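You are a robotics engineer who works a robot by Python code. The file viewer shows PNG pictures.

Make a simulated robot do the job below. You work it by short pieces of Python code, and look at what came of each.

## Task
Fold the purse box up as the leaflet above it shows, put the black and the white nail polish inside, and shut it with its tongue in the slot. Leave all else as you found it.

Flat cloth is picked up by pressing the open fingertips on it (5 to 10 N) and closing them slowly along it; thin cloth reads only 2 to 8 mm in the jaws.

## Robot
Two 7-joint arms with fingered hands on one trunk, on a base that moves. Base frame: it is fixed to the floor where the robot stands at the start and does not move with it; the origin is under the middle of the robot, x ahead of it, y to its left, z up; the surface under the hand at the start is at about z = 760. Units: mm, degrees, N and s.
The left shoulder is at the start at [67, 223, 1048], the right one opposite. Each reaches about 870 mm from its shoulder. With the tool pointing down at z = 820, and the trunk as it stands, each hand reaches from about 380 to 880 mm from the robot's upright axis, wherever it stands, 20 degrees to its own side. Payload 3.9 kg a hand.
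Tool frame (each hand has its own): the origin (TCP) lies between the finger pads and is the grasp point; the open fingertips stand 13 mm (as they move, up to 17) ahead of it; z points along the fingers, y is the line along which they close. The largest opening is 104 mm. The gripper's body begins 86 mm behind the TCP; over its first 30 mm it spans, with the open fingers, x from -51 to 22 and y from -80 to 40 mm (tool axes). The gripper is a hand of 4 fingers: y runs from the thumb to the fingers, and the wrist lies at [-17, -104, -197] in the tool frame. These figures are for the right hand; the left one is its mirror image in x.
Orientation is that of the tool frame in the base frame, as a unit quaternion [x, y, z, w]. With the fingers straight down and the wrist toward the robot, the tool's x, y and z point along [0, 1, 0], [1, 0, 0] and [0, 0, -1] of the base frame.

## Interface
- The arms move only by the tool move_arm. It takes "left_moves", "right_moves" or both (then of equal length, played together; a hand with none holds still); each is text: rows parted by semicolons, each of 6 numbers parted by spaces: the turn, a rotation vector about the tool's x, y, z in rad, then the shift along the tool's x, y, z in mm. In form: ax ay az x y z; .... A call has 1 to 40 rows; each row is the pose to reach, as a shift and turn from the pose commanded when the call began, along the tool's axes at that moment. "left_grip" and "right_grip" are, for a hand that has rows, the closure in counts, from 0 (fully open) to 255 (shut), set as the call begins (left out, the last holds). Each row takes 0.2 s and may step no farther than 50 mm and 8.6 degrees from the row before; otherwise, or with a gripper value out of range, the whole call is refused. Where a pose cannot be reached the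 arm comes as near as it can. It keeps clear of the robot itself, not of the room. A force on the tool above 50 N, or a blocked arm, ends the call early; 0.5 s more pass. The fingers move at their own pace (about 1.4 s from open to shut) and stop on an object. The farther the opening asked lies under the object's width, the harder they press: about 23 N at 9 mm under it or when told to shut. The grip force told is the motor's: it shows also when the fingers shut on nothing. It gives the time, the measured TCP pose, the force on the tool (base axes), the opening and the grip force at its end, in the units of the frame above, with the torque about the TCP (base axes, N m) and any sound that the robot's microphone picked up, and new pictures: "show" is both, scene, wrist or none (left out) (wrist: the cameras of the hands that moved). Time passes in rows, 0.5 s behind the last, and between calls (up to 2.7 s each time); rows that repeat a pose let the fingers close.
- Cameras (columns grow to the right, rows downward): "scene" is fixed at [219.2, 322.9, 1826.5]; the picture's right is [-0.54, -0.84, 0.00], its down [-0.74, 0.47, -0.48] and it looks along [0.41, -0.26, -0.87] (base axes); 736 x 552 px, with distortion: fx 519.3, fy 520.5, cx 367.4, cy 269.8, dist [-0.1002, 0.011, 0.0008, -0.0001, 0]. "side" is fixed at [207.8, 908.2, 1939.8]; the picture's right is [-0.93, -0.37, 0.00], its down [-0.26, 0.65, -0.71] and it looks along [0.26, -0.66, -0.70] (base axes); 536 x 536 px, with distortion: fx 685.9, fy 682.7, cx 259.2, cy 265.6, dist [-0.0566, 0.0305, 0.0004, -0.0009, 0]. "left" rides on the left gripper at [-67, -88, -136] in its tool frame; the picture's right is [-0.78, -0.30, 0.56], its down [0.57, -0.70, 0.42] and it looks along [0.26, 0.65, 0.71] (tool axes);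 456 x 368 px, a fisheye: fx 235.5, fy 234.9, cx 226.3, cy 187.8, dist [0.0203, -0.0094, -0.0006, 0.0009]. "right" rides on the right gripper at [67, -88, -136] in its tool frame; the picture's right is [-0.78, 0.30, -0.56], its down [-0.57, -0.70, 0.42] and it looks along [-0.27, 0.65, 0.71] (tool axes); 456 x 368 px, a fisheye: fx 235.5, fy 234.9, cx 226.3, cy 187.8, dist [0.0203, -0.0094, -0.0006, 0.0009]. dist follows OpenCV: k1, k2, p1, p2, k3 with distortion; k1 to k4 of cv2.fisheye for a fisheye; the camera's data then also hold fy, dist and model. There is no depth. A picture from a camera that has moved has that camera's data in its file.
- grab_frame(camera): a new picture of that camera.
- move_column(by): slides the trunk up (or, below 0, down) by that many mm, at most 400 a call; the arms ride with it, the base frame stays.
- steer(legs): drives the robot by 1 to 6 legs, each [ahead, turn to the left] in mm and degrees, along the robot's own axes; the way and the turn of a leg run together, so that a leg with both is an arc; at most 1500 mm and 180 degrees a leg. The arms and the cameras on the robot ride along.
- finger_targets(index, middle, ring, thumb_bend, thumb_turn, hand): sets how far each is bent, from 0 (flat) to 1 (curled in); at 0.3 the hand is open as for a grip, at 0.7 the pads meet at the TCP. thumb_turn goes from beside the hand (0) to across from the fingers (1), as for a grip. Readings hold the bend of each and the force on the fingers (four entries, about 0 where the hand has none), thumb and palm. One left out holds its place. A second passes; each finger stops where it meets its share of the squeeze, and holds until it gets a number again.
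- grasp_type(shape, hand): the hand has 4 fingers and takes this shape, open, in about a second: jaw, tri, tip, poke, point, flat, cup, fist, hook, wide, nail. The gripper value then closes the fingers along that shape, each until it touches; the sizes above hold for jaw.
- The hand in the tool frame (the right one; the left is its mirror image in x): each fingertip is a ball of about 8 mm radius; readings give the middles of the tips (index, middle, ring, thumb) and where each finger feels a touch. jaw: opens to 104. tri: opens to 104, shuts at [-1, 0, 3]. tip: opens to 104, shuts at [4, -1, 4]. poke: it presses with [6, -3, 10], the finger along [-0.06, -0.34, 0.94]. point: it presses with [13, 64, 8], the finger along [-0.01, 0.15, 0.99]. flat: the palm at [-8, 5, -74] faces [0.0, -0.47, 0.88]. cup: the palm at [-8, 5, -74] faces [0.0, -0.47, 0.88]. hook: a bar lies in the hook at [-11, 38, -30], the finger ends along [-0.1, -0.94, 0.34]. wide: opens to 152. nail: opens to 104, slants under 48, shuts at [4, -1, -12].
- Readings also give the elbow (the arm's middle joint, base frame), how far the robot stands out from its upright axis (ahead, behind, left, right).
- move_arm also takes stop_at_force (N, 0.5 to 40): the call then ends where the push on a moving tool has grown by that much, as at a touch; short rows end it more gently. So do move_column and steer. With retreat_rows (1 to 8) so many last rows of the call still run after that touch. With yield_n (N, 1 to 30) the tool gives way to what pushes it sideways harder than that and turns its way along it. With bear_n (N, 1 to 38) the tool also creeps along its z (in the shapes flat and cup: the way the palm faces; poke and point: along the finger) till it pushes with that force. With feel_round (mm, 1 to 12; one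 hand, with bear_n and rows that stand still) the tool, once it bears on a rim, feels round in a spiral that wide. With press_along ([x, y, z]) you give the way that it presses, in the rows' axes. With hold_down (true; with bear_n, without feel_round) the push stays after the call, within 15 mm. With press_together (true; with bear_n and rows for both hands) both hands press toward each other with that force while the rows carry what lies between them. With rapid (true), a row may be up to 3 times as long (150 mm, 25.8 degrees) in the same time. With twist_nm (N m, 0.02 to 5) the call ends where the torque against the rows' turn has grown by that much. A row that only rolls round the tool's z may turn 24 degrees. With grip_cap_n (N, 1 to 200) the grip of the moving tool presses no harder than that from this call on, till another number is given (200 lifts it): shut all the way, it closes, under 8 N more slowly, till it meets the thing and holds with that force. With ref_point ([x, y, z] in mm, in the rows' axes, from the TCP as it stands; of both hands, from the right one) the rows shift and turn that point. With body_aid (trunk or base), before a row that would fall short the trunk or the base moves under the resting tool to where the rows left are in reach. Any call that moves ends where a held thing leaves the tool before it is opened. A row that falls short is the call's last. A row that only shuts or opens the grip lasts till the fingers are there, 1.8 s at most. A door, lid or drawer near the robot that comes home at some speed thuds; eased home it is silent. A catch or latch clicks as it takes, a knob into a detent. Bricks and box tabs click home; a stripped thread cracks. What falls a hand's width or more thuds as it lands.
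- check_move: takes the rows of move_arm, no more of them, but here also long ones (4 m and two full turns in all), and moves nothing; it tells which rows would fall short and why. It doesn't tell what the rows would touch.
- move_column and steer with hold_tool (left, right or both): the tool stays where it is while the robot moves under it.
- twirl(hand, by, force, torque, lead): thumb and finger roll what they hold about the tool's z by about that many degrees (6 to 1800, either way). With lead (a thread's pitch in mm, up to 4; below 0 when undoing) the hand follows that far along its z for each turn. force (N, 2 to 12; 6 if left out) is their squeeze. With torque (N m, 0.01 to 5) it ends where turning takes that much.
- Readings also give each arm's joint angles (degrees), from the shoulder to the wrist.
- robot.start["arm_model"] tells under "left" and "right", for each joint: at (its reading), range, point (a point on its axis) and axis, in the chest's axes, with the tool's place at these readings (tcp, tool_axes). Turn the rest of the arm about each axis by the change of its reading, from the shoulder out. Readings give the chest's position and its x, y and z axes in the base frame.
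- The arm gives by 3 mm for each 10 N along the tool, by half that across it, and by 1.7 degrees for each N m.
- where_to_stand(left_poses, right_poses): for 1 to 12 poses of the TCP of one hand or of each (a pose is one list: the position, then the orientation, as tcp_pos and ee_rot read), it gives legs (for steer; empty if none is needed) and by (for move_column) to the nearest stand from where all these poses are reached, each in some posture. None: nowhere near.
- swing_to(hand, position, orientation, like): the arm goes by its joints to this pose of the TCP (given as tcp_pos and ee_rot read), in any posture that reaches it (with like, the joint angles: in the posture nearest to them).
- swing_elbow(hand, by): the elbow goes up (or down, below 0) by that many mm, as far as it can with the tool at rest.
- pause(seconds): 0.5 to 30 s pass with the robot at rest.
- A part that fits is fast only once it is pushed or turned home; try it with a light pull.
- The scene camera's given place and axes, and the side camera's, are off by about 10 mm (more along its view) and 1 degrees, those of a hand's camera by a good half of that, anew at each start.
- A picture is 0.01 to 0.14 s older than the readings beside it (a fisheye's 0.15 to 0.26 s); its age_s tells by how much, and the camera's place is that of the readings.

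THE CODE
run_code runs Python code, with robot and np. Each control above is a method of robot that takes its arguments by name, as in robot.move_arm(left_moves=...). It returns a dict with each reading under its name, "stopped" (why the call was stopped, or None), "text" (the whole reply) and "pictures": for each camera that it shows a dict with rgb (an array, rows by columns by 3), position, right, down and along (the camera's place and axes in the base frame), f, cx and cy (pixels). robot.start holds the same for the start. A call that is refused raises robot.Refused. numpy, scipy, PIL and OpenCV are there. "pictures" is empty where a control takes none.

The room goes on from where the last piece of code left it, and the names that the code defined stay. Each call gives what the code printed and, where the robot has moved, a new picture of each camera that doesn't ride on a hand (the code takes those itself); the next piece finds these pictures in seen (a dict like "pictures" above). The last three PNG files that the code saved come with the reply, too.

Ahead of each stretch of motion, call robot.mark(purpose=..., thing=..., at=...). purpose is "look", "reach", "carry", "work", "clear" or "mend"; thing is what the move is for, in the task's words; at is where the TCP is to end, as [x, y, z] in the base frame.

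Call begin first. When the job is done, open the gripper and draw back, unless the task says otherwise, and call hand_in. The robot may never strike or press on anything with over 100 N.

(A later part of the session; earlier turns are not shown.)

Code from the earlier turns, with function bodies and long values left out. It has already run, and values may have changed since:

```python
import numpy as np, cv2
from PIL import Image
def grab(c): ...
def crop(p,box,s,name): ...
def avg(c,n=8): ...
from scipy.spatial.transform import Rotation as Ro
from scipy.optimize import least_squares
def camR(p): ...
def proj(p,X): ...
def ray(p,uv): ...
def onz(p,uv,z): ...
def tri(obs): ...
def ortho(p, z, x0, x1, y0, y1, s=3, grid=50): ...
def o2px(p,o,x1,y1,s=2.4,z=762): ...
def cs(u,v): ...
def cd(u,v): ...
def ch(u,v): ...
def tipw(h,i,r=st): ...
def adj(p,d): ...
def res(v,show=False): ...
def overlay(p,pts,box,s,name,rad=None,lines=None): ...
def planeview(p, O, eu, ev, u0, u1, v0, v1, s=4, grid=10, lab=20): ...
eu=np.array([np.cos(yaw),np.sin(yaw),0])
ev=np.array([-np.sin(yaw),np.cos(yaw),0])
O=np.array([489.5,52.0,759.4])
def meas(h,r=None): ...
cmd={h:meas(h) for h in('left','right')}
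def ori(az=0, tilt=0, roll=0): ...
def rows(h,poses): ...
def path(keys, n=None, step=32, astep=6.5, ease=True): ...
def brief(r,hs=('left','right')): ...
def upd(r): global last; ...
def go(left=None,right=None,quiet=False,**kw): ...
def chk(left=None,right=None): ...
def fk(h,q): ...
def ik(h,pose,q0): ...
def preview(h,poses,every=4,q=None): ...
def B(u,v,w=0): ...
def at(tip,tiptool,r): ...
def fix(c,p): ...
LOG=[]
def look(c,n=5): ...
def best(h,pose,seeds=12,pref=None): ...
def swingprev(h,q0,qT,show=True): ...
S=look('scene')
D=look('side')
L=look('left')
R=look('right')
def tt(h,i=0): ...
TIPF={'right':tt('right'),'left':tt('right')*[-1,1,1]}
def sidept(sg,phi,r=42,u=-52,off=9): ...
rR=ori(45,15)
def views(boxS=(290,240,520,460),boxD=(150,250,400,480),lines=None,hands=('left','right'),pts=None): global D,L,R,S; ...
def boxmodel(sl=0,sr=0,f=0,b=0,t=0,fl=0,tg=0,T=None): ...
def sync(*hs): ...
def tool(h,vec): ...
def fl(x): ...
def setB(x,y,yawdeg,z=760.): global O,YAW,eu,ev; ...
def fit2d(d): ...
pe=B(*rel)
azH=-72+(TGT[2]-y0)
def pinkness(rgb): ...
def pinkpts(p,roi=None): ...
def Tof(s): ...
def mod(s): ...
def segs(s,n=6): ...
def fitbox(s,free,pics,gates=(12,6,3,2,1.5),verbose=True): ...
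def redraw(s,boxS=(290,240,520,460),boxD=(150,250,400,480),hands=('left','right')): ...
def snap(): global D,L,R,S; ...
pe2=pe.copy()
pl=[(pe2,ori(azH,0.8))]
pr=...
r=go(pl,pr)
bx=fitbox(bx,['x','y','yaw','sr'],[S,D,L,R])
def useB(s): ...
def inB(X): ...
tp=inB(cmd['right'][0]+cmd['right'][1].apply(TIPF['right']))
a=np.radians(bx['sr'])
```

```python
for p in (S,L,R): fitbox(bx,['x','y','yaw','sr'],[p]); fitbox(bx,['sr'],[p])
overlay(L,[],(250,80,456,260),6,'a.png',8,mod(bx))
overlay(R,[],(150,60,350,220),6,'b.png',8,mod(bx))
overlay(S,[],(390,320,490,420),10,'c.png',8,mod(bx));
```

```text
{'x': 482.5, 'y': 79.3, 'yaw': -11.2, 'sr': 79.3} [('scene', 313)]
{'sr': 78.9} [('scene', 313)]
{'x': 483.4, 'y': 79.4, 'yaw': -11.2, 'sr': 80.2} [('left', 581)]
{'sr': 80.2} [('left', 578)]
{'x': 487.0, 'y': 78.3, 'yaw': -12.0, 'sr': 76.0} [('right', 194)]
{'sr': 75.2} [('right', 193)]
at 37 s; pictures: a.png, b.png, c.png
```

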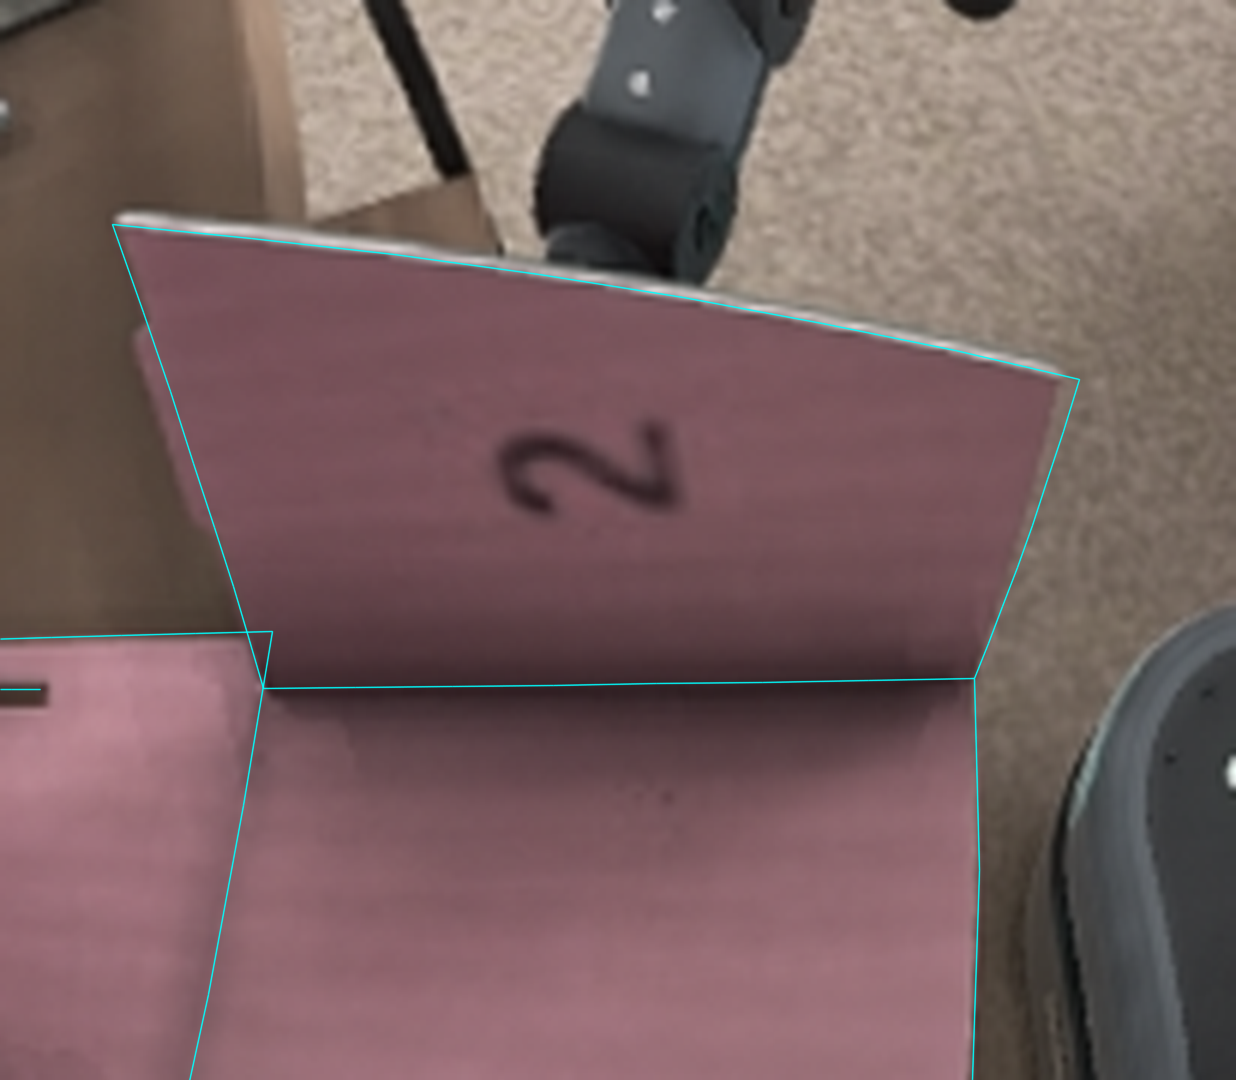

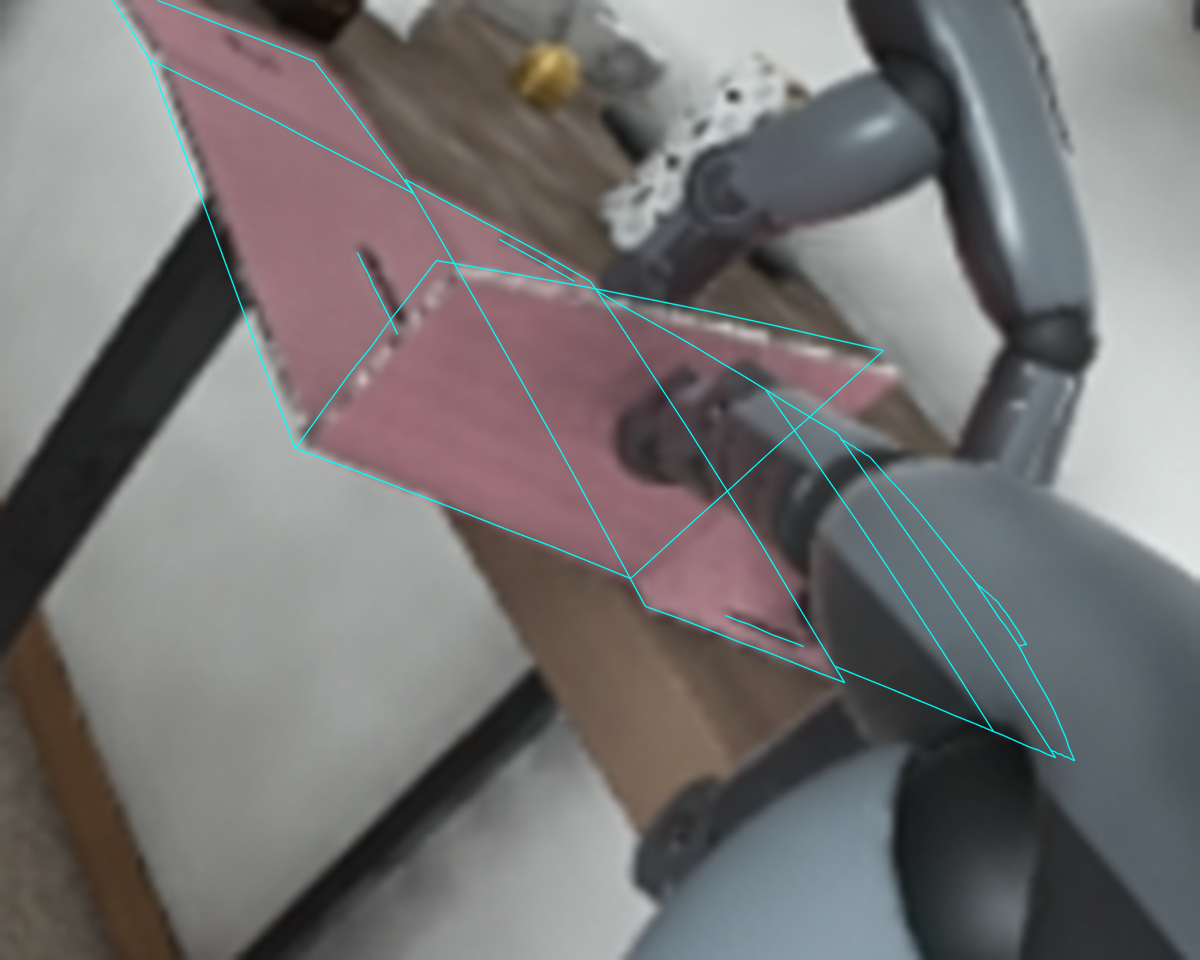

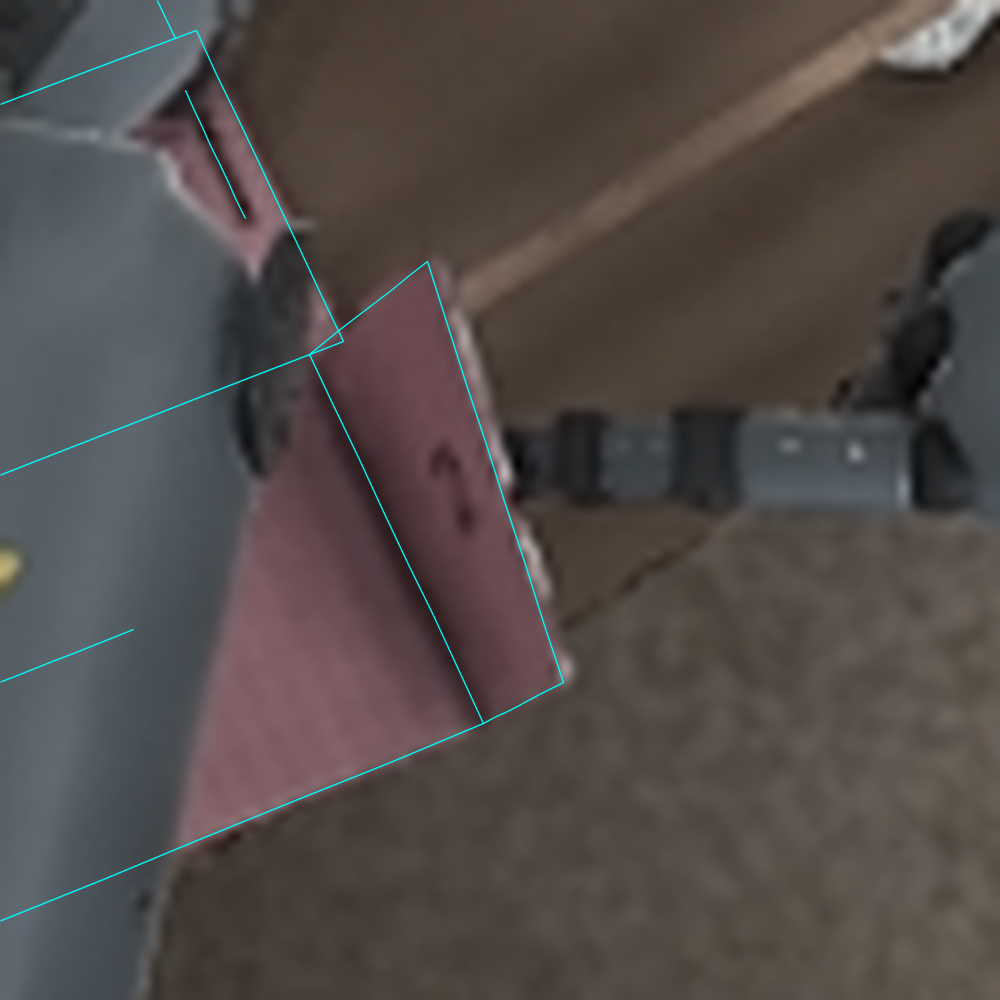

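```python
def boxmodel(sl=0,sr=0,f=0,b=0,t=0,fl=0,tg=0,T=None):
    T=T or B
    def fp(a,vv,n):
        c,s=np.cos(np.radians(f)),np.sin(np.radians(f)); return T(0.5-a*c+n*s,vv,a*s+n*c)
    def sp(sg,ang,a,rr):
        c,s=np.cos(np.radians(ang)),np.sin(np.radians(ang)); return fp(a,sg*(74.2+rr*c),rr*s)
    out=[[T(0.8,83,0),T(77.5,83,0),T(77.5,-83,0),T(0.8,-83,0),T(0.8,83,0)],[fp(0,74.2,0),fp(86.7,74.2,0),fp(86.7,-74.2,0),fp(0,-74.2,0)],[fp(41.2,16,0),fp(41.2,-16,0)]]
    for sg,ang in((1,sl),(-1,sr)):
        out.append([sp(sg,ang,*q) for q in((0,0),(12,73.8),(93.8,44.8),(86.7,0))]); out.append([T(33,75*sg,0),T(65,75*sg,0)])
    p=np.array([77.,0]); a=0
    for Ln,ang,w0,w1 in((90.5,b,78,78),(47.5,t,78,78),(46,fl,75,0),(14,tg,16,11)):
        a+=np.radians(ang); d=np.array([np.cos(a),np.sin(a)]); g=lambda s,vv,p=p,d=d:T(p[0]+s*d[0],vv,p[1]+s*d[1])
        if w1: out.append([g(0,w0),g(Ln,w1),g(Ln,-w1),g(0,-w0)])
        else: out.append([g(0,75),g(21,75),g(36,50),g(46,16),g(46,-16),g(36,-50),g(21,-75),g(0,-75)])
        p=p+Ln*d
    return out
bx=fitbox(bx,['x','y','yaw','sr'],[S,D,L])
sR=lambda a:at(sidept(-1,a,41,-51,13.3),TIPF['right'],rR)
r=go(right=[sR(a) for a in (87,94,100,104,106)])
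snap(); pk=fitbox({**bx,'sr':106},['x','y','yaw','sr'],[S,D,L]); fitbox(pk,['x','y','yaw','sr'],[L]);fitbox(pk,['x','y','yaw','sr'],[S])
r=go(right=[sR(a) for a in (100,92,84,76,70)])
snap(); bx=fitbox({**pk,'sr':pk['sr']-17},['x','y','yaw','sr'],[S,D,L]); fitbox(bx,['x','y','yaw','sr'],[L]);fitbox(bx,['x','y','yaw','sr'],[S]); redraw(bx)
```

```text
{'x': 482.9, 'y': 79.5, 'yaw': -11.2, 'sr': 80.0} [('scene', 313), ('side', 300), ('left', 584)]
t 38.6 stopped: None
right p [371.5 -57.7 757.1] dp [1.17 0.95 1.38] dang 0.2 F [-0.9, -0.1, -0.6] ff [0.6, 0.1, 0.1, 0.0, 0.0, 0.0] w 140.1 J [6.6, 61.1, -67.6, 124.4, -18.6, -27.1, 58.8]
{'left_touch': [None, [11.9, 38.2, 13.0], None, [-4.4, -44.5, 12.4]], 'right_touch': [[20.9, 100.8, -18.7], None, None, None], "right joints allow a turn about the tool's z of": [120.0, -210.0]}
{'x': 483.3, 'y': 79.7, 'yaw': -11.4, 'sr': 103.7} [('scene', 282), ('side', 286), ('left', 433)]
{'x': 483.5, 'y': 79.5, 'yaw': -11.6, 'sr': 103.6} [('left', 435)]
{'x': 481.8, 'y': 79.6, 'yaw': -11.3, 'sr': 100.9} [('scene', 293)]
t 40.1 stopped: None
right p [366.7 -84.  747. ] dp [ 1.23 -0.79  0.38] dang 0.2 F [0.6, -1.3, 0.2] ff [0.3, 0.0, 0.1, 0.0, 0.1, 0.0] w 144.3 J [2.1, 63.7, -64.2, 123.1, -21.1, -22.1, 59.9]
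{'left_touch': [None, [11.8, 37.8, 13.4], None, [-3.7, -43.9, 12.1]], "right joints allow a turn about the tool's z of": [120.0, -240.0]}
{'x': 483.3, 'y': 79.7, 'yaw': -11.4, 'sr': 71.7} [('scene', 311), ('side', 289), ('left', 593)]
{'x': 483.5, 'y': 79.5, 'yaw': -11.6, 'sr': 71.9} [('left', 608)]
{'x': 481.8, 'y': 79.8, 'yaw': -11.3, 'sr': 68.3} [('scene', 338)]
at 40 s; pictures: scene, side, a.png, b.png, c.png
```

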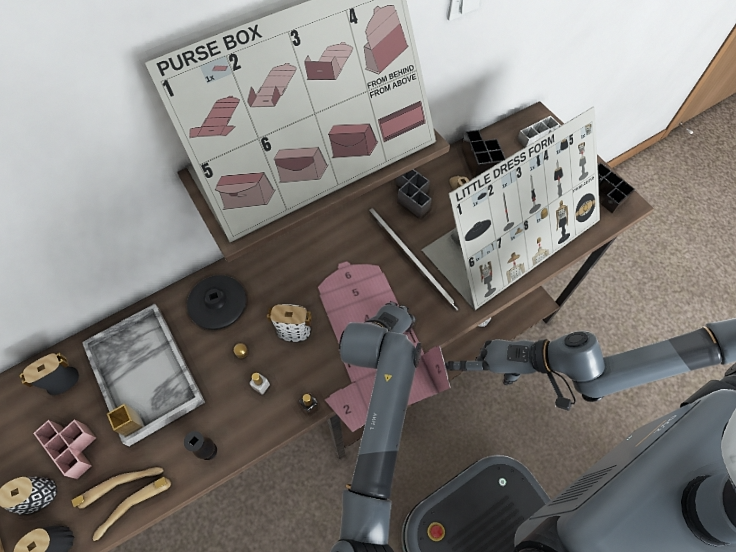

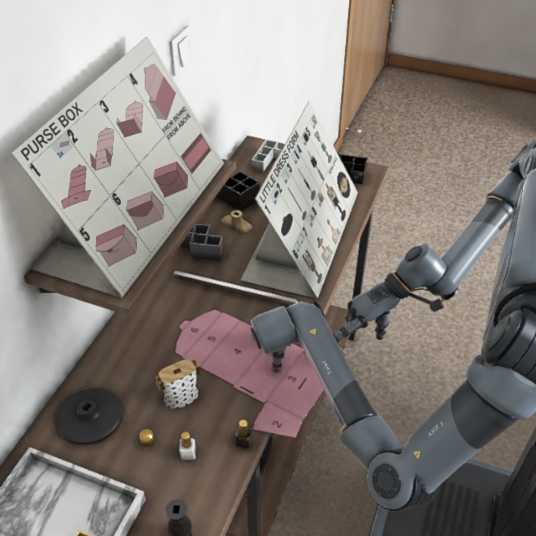

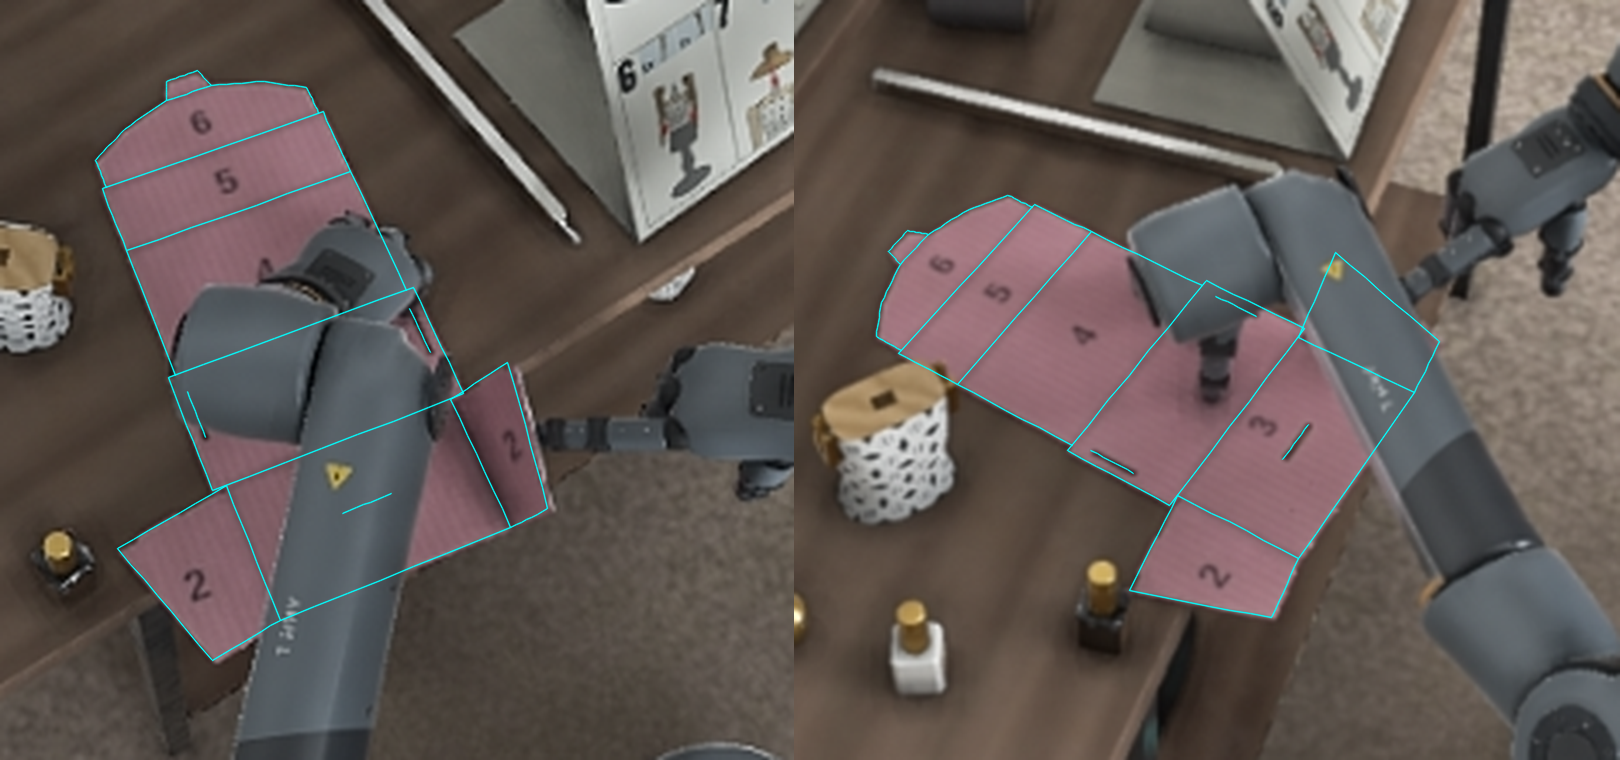

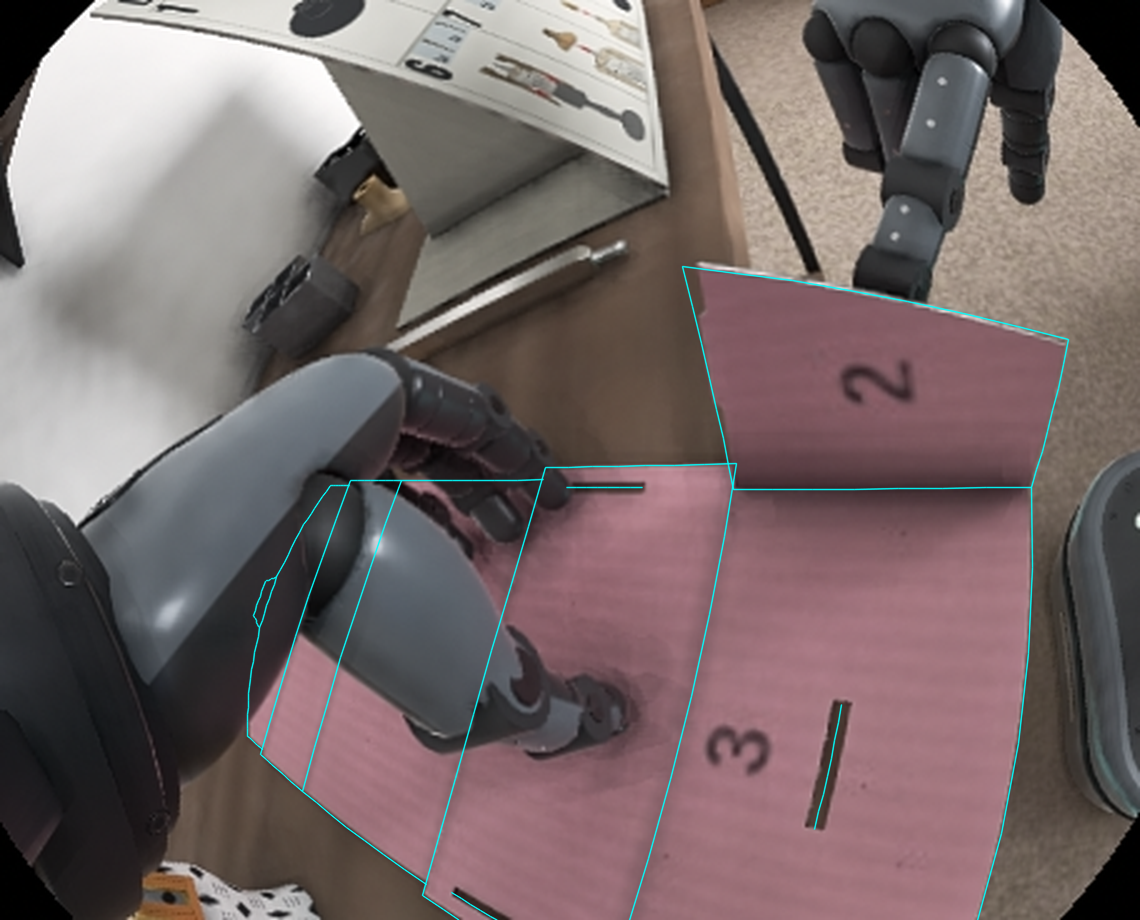

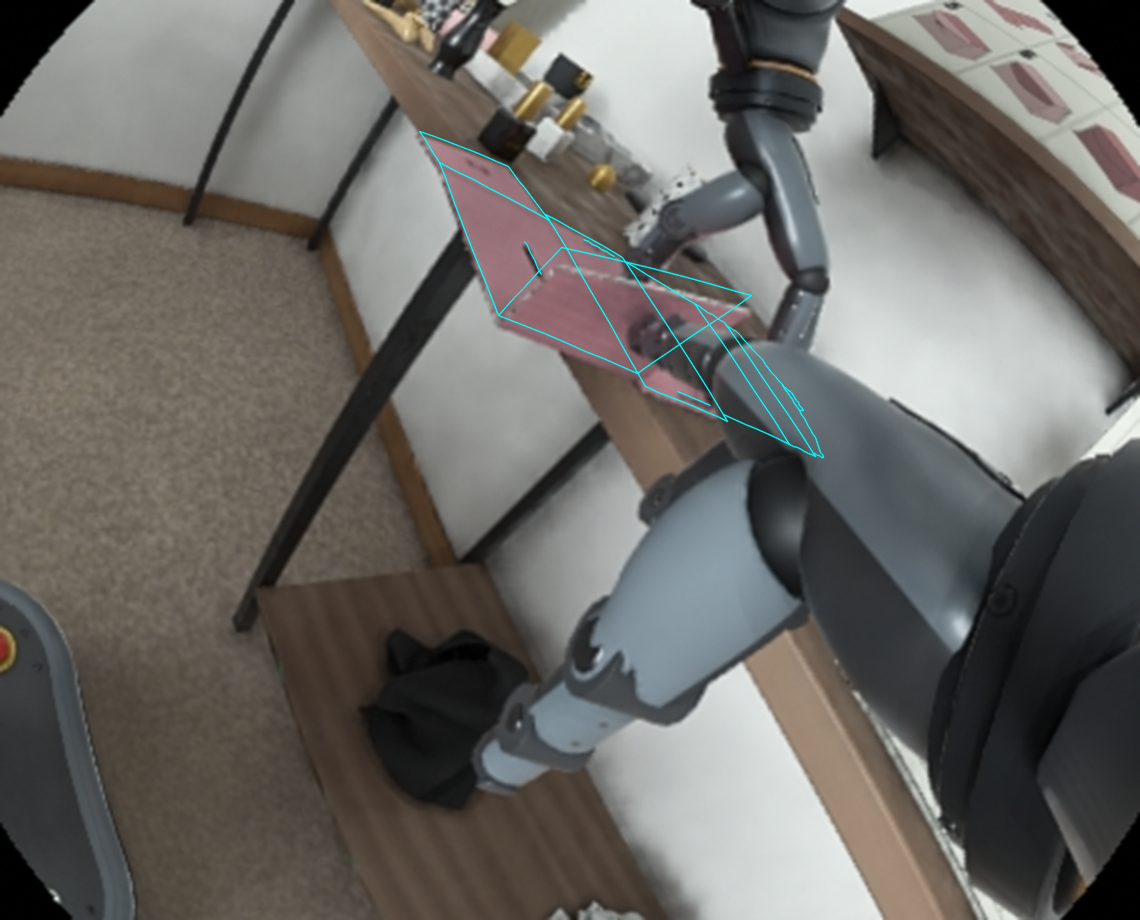

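```python
_bm=boxmodel
def boxmodel(sl=0,sr=0,f=0,b=0,t=0,fl=0,tg=0,T=None):
    T=T or B; out=_bm(sl,sr,f,b,t,fl,tg,T)
    def fp(a,vv,n):
        c,s=np.cos(np.radians(f)),np.sin(np.radians(f)); return T(0.5-a*c+n*s,vv,a*s+n*c)
    def sp(sg,ang,a,rr):
        c,s=np.cos(np.radians(ang)),np.sin(np.radians(ang)); return fp(a,sg*(74.2+rr*c),rr*s)
    d=np.array([.1605,.987]); n=np.array([-.987,.1605])
    shape=[(0,0),33.5*d,35*d+2*n,60*d+2*n,61.5*d,(12,73.8),(93.8,44.8),(86.7,0)]
    out[3]=[sp(1,sl,*q) for q in shape]; out[5]=[sp(-1,sr,*q) for q in shape]
    return out
snap()
for a0 in (64,70):
    bx=fitbox({**bx,'sr':a0},['x','y','yaw','sr'],[S,D,L],gates=(4,3,2,1.5))
fitbox(bx,['x','y','yaw','sr','z'],[L],gates=(3,2,1.5));fitbox(bx,['x','y','yaw','sr'],[S],gates=(3,2,1.5))
overlay(L,[],(250,80,456,260),6,'a.png',8,mod(bx))
overlay(R,[],(150,60,350,220),6,'b.png',8,mod(bx));
```

```text
{'x': 483.1, 'y': 79.8, 'yaw': -11.5, 'sr': 66.6} [('scene', 333), ('side', 289), ('left', 509)]
{'x': 483.2, 'y': 79.6, 'yaw': -11.3, 'sr': 71.8} [('scene', 316), ('side', 287), ('left', 559)]
{'x': 483.3, 'y': 79.5, 'yaw': -11.5, 'sr': 70.4, 'z': 759.3} [('left', 608)]
{'x': 481.5, 'y': 79.7, 'yaw': -11.3, 'sr': 68.4} [('scene', 336)]
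at 40 s; pictures: a.png, b.png
```

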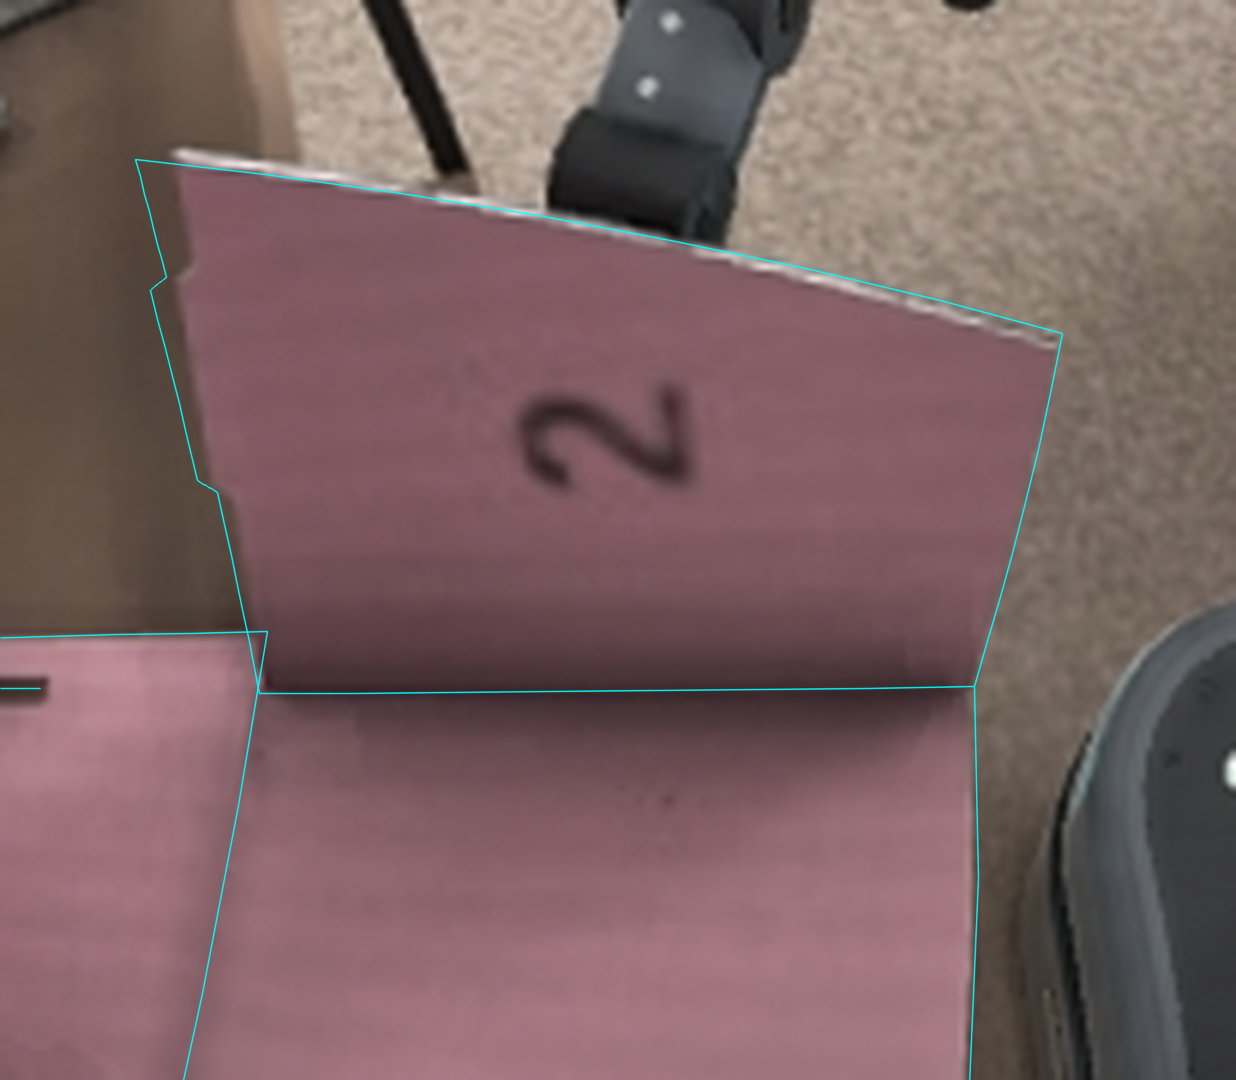

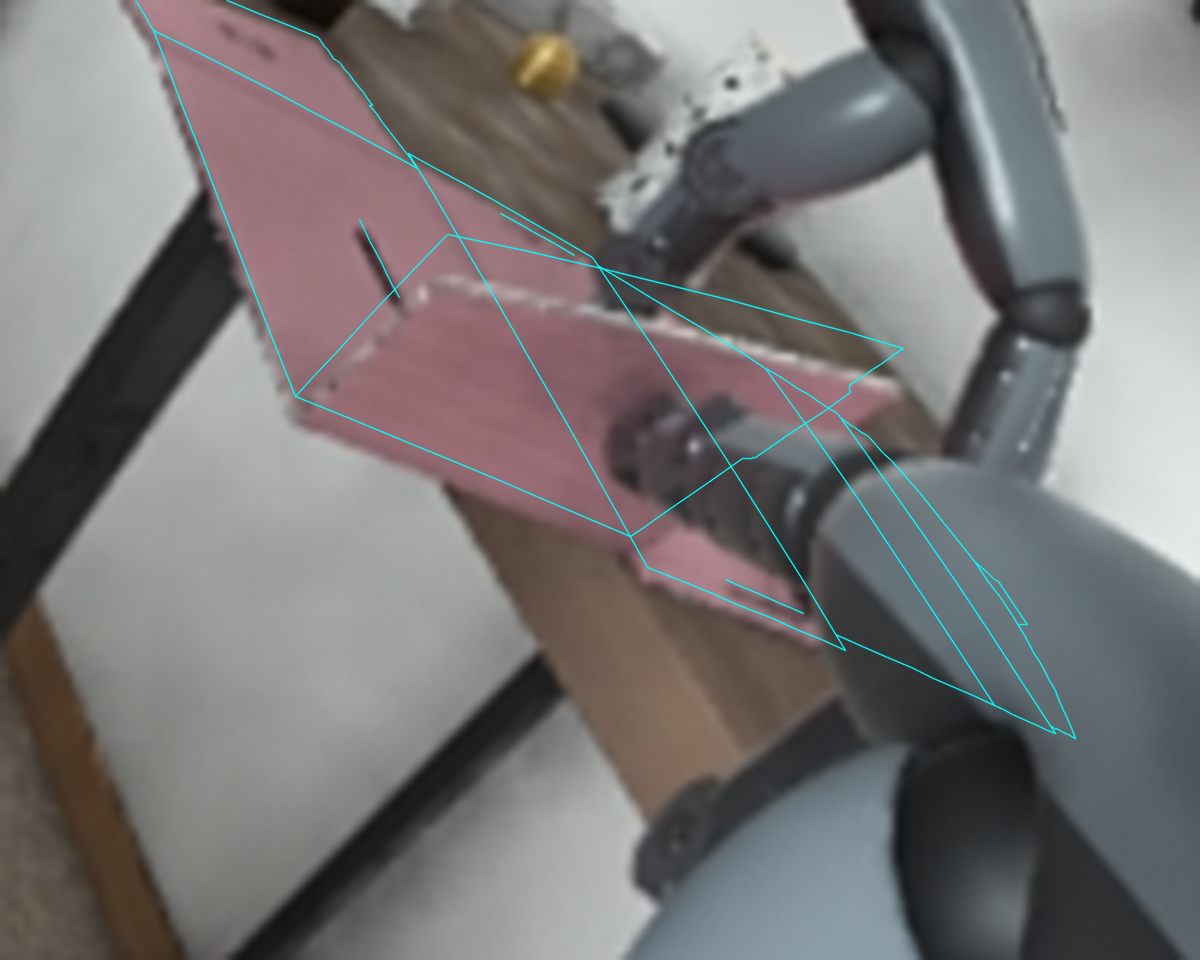

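```python
bx=fitbox({**bx,'sr':69,'f':-3},['x','y','yaw','sr','f'],[S,D,L],gates=(6,4,3,2,1.5))
t_=fitbox(bx,['x','y','yaw','sr','z','f'],[L],gates=(3,2,1.5));fitbox(bx,['x','y','yaw','sr','f'],[S],gates=(3,2,1.5));fitbox(bx,['x','y','z','sr','f'],[R],gates=(3,2,1.5))
overlay(L,[],(250,80,456,260),6,'a.png',8,mod(t_));
pics=[p for p in LOG if p['name']=='left']
print(len(pics))
fitbox({**pk,'f':2},['x','y','yaw','sr','z','f'],[pics[-3]],gates=(5,3,2,1.5))
fitbox({**pk,'sr':80,'f':2},['x','y','yaw','sr','z','f'],[pics[-4]],gates=(5,3,2,1.5))
```

```text
{'x': 482.6, 'y': 79.1, 'yaw': -11.0, 'sr': 72.5, 'f': -2.2} [('scene', 320), ('side', 299), ('left', 617)]
{'x': 482.8, 'y': 79.0, 'yaw': -11.0, 'sr': 71.4, 'z': 759.6, 'f': -1.4} [('left', 620)]
{'x': 481.8, 'y': 79.3, 'yaw': -11.2, 'sr': 68.8, 'f': -1.0} [('scene', 336)]
{'x': 479.1, 'y': 71.8, 'z': 761.7, 'sr': 75.2, 'f': 0.1} [('right', 188)]
14
{'x': 483.0, 'y': 79.2, 'yaw': -11.2, 'sr': 103.1, 'z': 760.1, 'f': -1.0} [('left', 437)]
{'x': 482.9, 'y': 79.3, 'yaw': -11.1, 'sr': 79.4, 'z': 759.7, 'f': 0.7} [('left', 614)]
at 40 s; pictures: a.png
```

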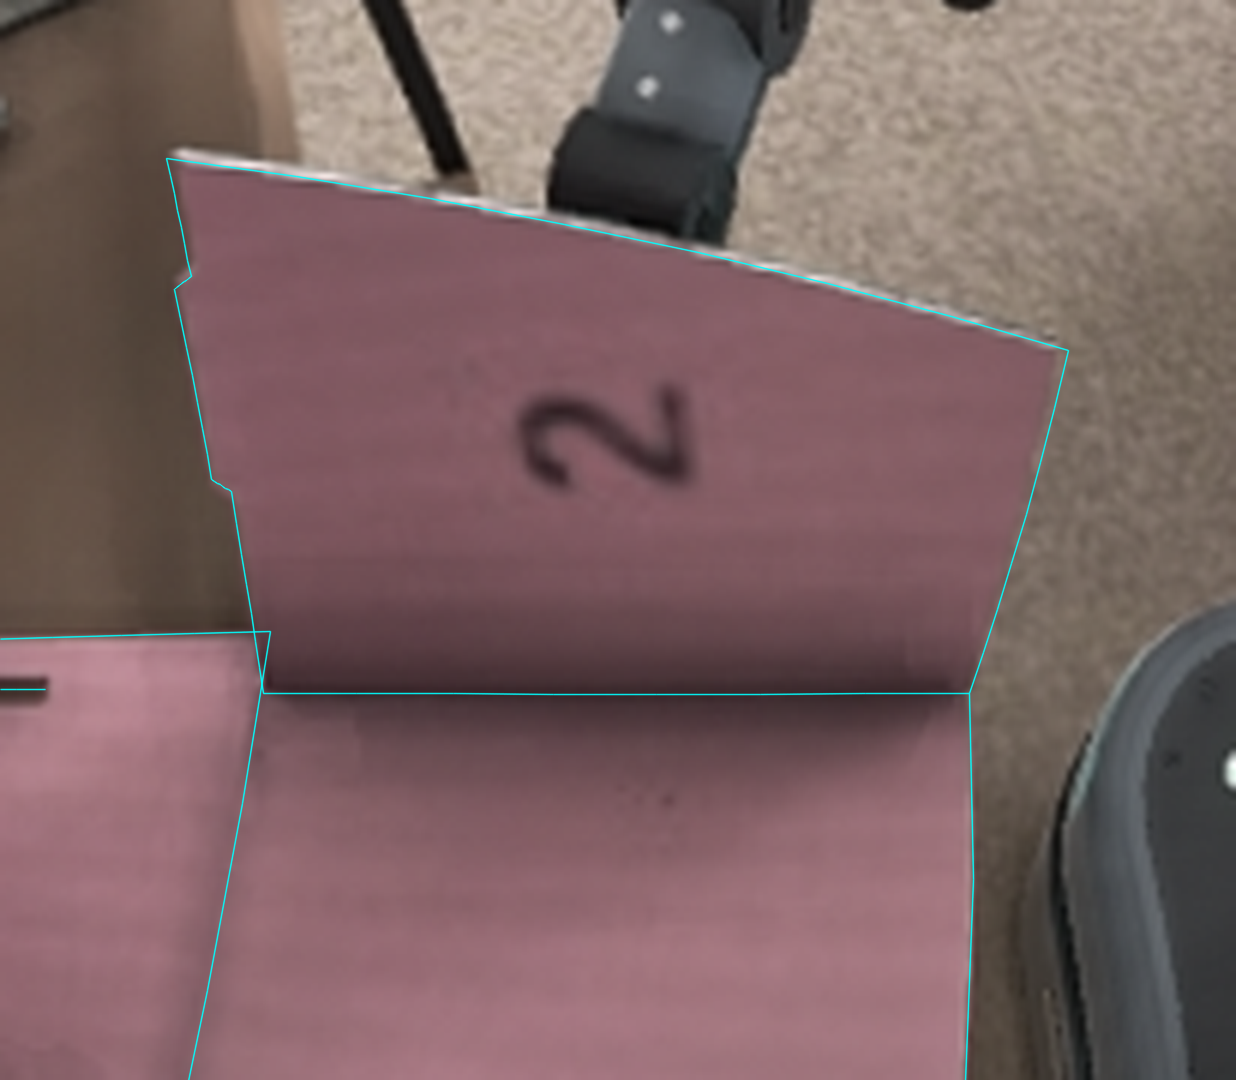

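```python
bx={**bx,'z':760.3}; useB(bx)
r=go(right=[sR(a) for a in (80,90,100,110,118,124,128,130)]); print(r['right_fingertips'][0])
snap(); pk=fitbox({**bx,'sr':127},['x','y','yaw','sr','f'],[S,D,L],gates=(8,5,3,2,1.5)); fitbox(pk,['x','y','yaw','sr','f'],[L],gates=(3,2));fitbox(pk,['x','y','yaw','sr'],[S],gates=(3,2))
overlay(L,[],(250,80,456,260),5,'a.png',8,mod(pk));
r=go(right=[sR(a) for a in (122,112,100,88,78,70)])
snap(); bx=fitbox({**pk,'sr':pk['sr']-38},['x','y','yaw','sr','f'],[S,D,L]); fitbox(bx,['x','y','yaw','sr','f'],[L],gates=(3,2));fitbox(bx,['x','y','yaw','sr'],[S],gates=(3,2))
overlay(L,[],(250,80,456,260),5,'b.png',8,mod(bx));overlay(S,[],(390,320,490,420),8,'c.png',8,mod(bx));
```

```text
t 42.1 stopped: None
right p [372.8 -41.9 751.9] dp [-0.44 -0.02 -0.7 ] dang 0.2 F [0.7, 0.7, 0.5] ff [0.6, 0.0, 0.0, 0.1, 0.0, 0.0] w 147.6 J [8.6, 57.9, -69.7, 122.8, -18.8, -29.2, 58.8]
{'left_touch': [None, [10.7, 36.2, 12.7], None, [-4.2, -44.9, 12.3]], 'right_touch': [[19.8, 103.9, -24.0], None, None, None], "right joints allow a turn about the tool's z of": [120.0, -200.0]}
[16.6, 99.1, -27.4]
{'x': 482.2, 'y': 77.1, 'yaw': -10.8, 'sr': 121.2, 'f': -1.8} [('scene', 307), ('side', 290), ('left', 584)]
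{'x': 482.7, 'y': 76.9, 'yaw': -11.1, 'sr': 121.4, 'f': 0.2} [('left', 655)]
{'x': 482.1, 'y': 78.7, 'yaw': -11.0, 'sr': 120.6} [('scene', 309)]
t 43.8 stopped: None
right p [365.9 -83.3 746.3] dp [ 0.83  0.48 -0.32] dang 0.1 F [-0.1, -0.5, 0.1] ff [0.0, 0.1, 0.1, 0.1, 0.0, 0.0] w 143.9 J [2.4, 63.6, -64.6, 122.9, -21.6, -22.2, 60.4]
{'left_touch': [None, [11.7, 37.3, 13.2], None, [-2.2, -43.5, 11.0]], "right joints allow a turn about the tool's z of": [120.0, -240.0]}
{'x': 482.4, 'y': 77.8, 'yaw': -10.9, 'sr': 80.3, 'f': -1.7} [('scene', 325), ('side', 305), ('left', 608)]
{'x': 482.5, 'y': 77.3, 'yaw': -11.1, 'sr': 80.8, 'f': -1.4} [('left', 620)]
{'x': 482.1, 'y': 79.2, 'yaw': -11.2, 'sr': 78.9} [('scene', 325)]
at 44 s; pictures: scene, side, a.png, b.png, c.png
```

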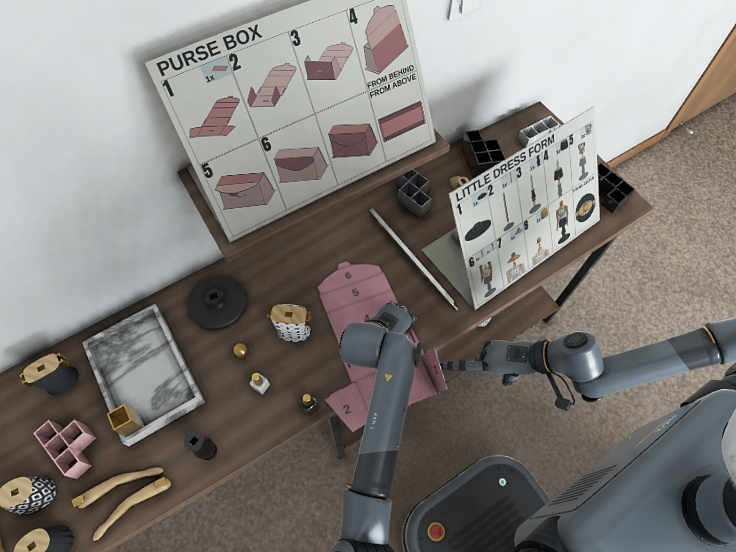

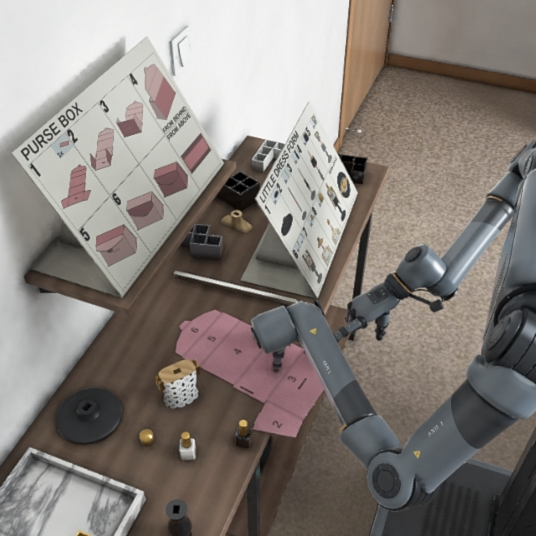

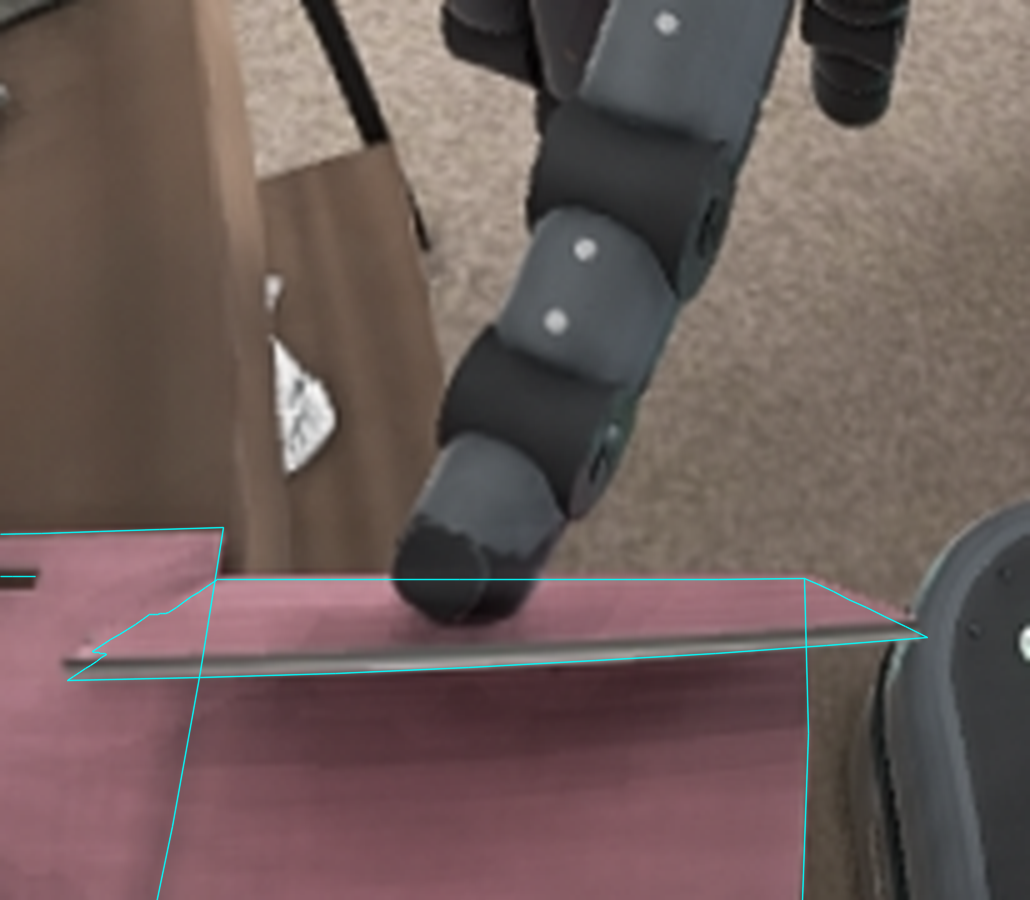

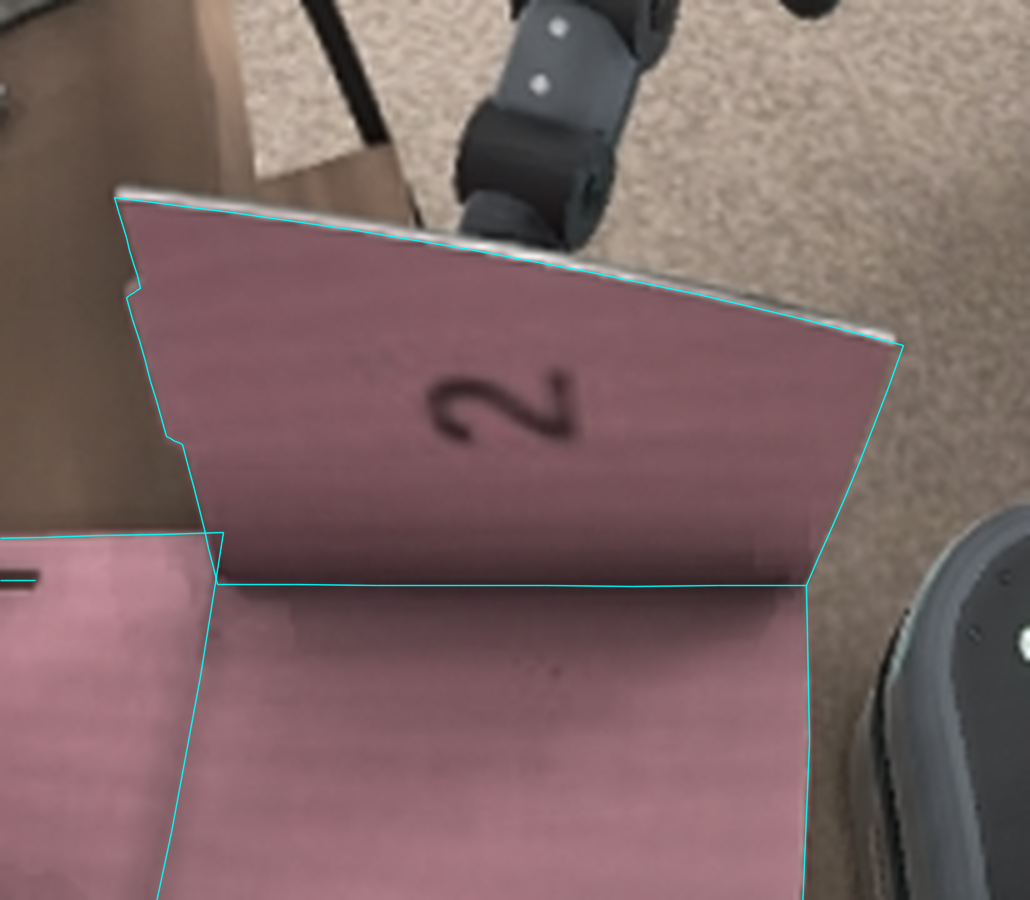

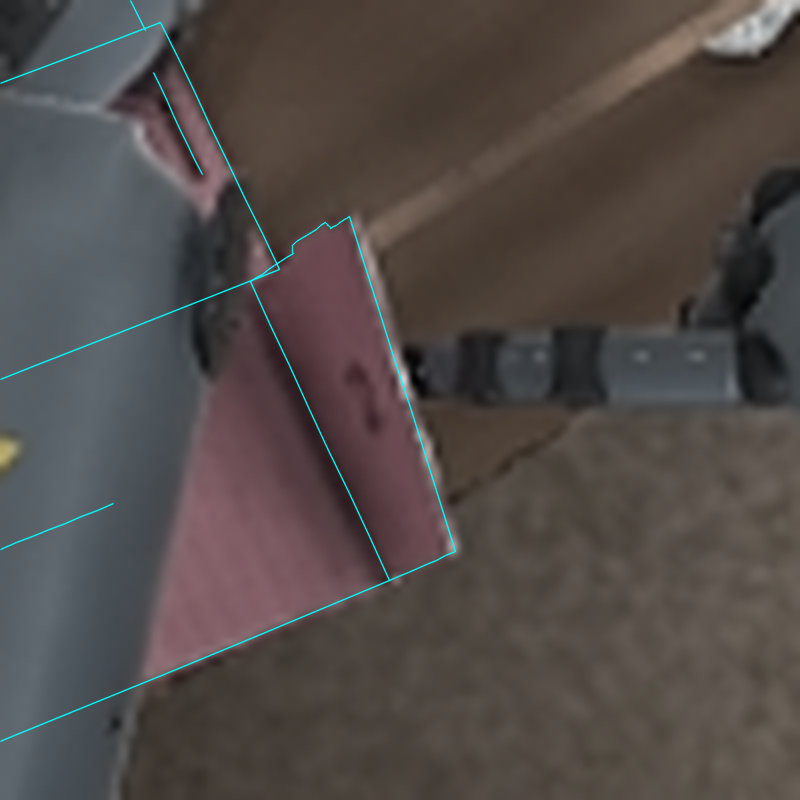

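```python
r=go(right=[sR(a) for a in (84,98,112,124,133,139,142)]); print(r['right_fingertips'][0])
snap(); pk=fitbox({**bx,'sr':132},['x','y','yaw','sr','f'],[S,D,L],gates=(8,5,3,2,1.5)); fitbox(pk,['x','y','yaw','sr','f'],[L],gates=(3,2));fitbox(pk,['x','y','yaw','sr'],[S],gates=(3,2))
overlay(L,[],(250,120,456,300),5,'a.png',8,mod(pk));overlay(S,[],(390,320,490,420),8,'c.png',8,mod(pk));
```

```text
t 45.5 stopped: None
right p [375.2 -34.2 748.2] dp [ 0.44 -0.13 -0.16] dang 0.2 F [-0.3, -0.3, 0.9] ff [0.9, 0.0, 0.0, 0.1, 0.0, 0.1] w 141.5 J [9.5, 56.3, -70.5, 121.4, -19.2, -29.6, 59.2]
{'left_touch': [None, [10.6, 37.8, 12.8], None, [-2.8, -45.3, 12.3]], 'right_touch': [[19.1, 97.7, -17.7], None, None, None], "right joints allow a turn about the tool's z of": [110.0, -200.0]}
[15.9, 93.3, -22.5]
{'x': 482.2, 'y': 77.0, 'yaw': -10.7, 'sr': 132.7, 'f': -1.6} [('scene', 304), ('side', 285), ('left', 523)]
{'x': 482.6, 'y': 76.9, 'yaw': -11.0, 'sr': 133.4, 'f': -0.3} [('left', 599)]
{'x': 482.0, 'y': 78.8, 'yaw': -11.1, 'sr': 145.7} [('scene', 305)]
at 46 s; pictures: scene, side, a.png, c.png
```

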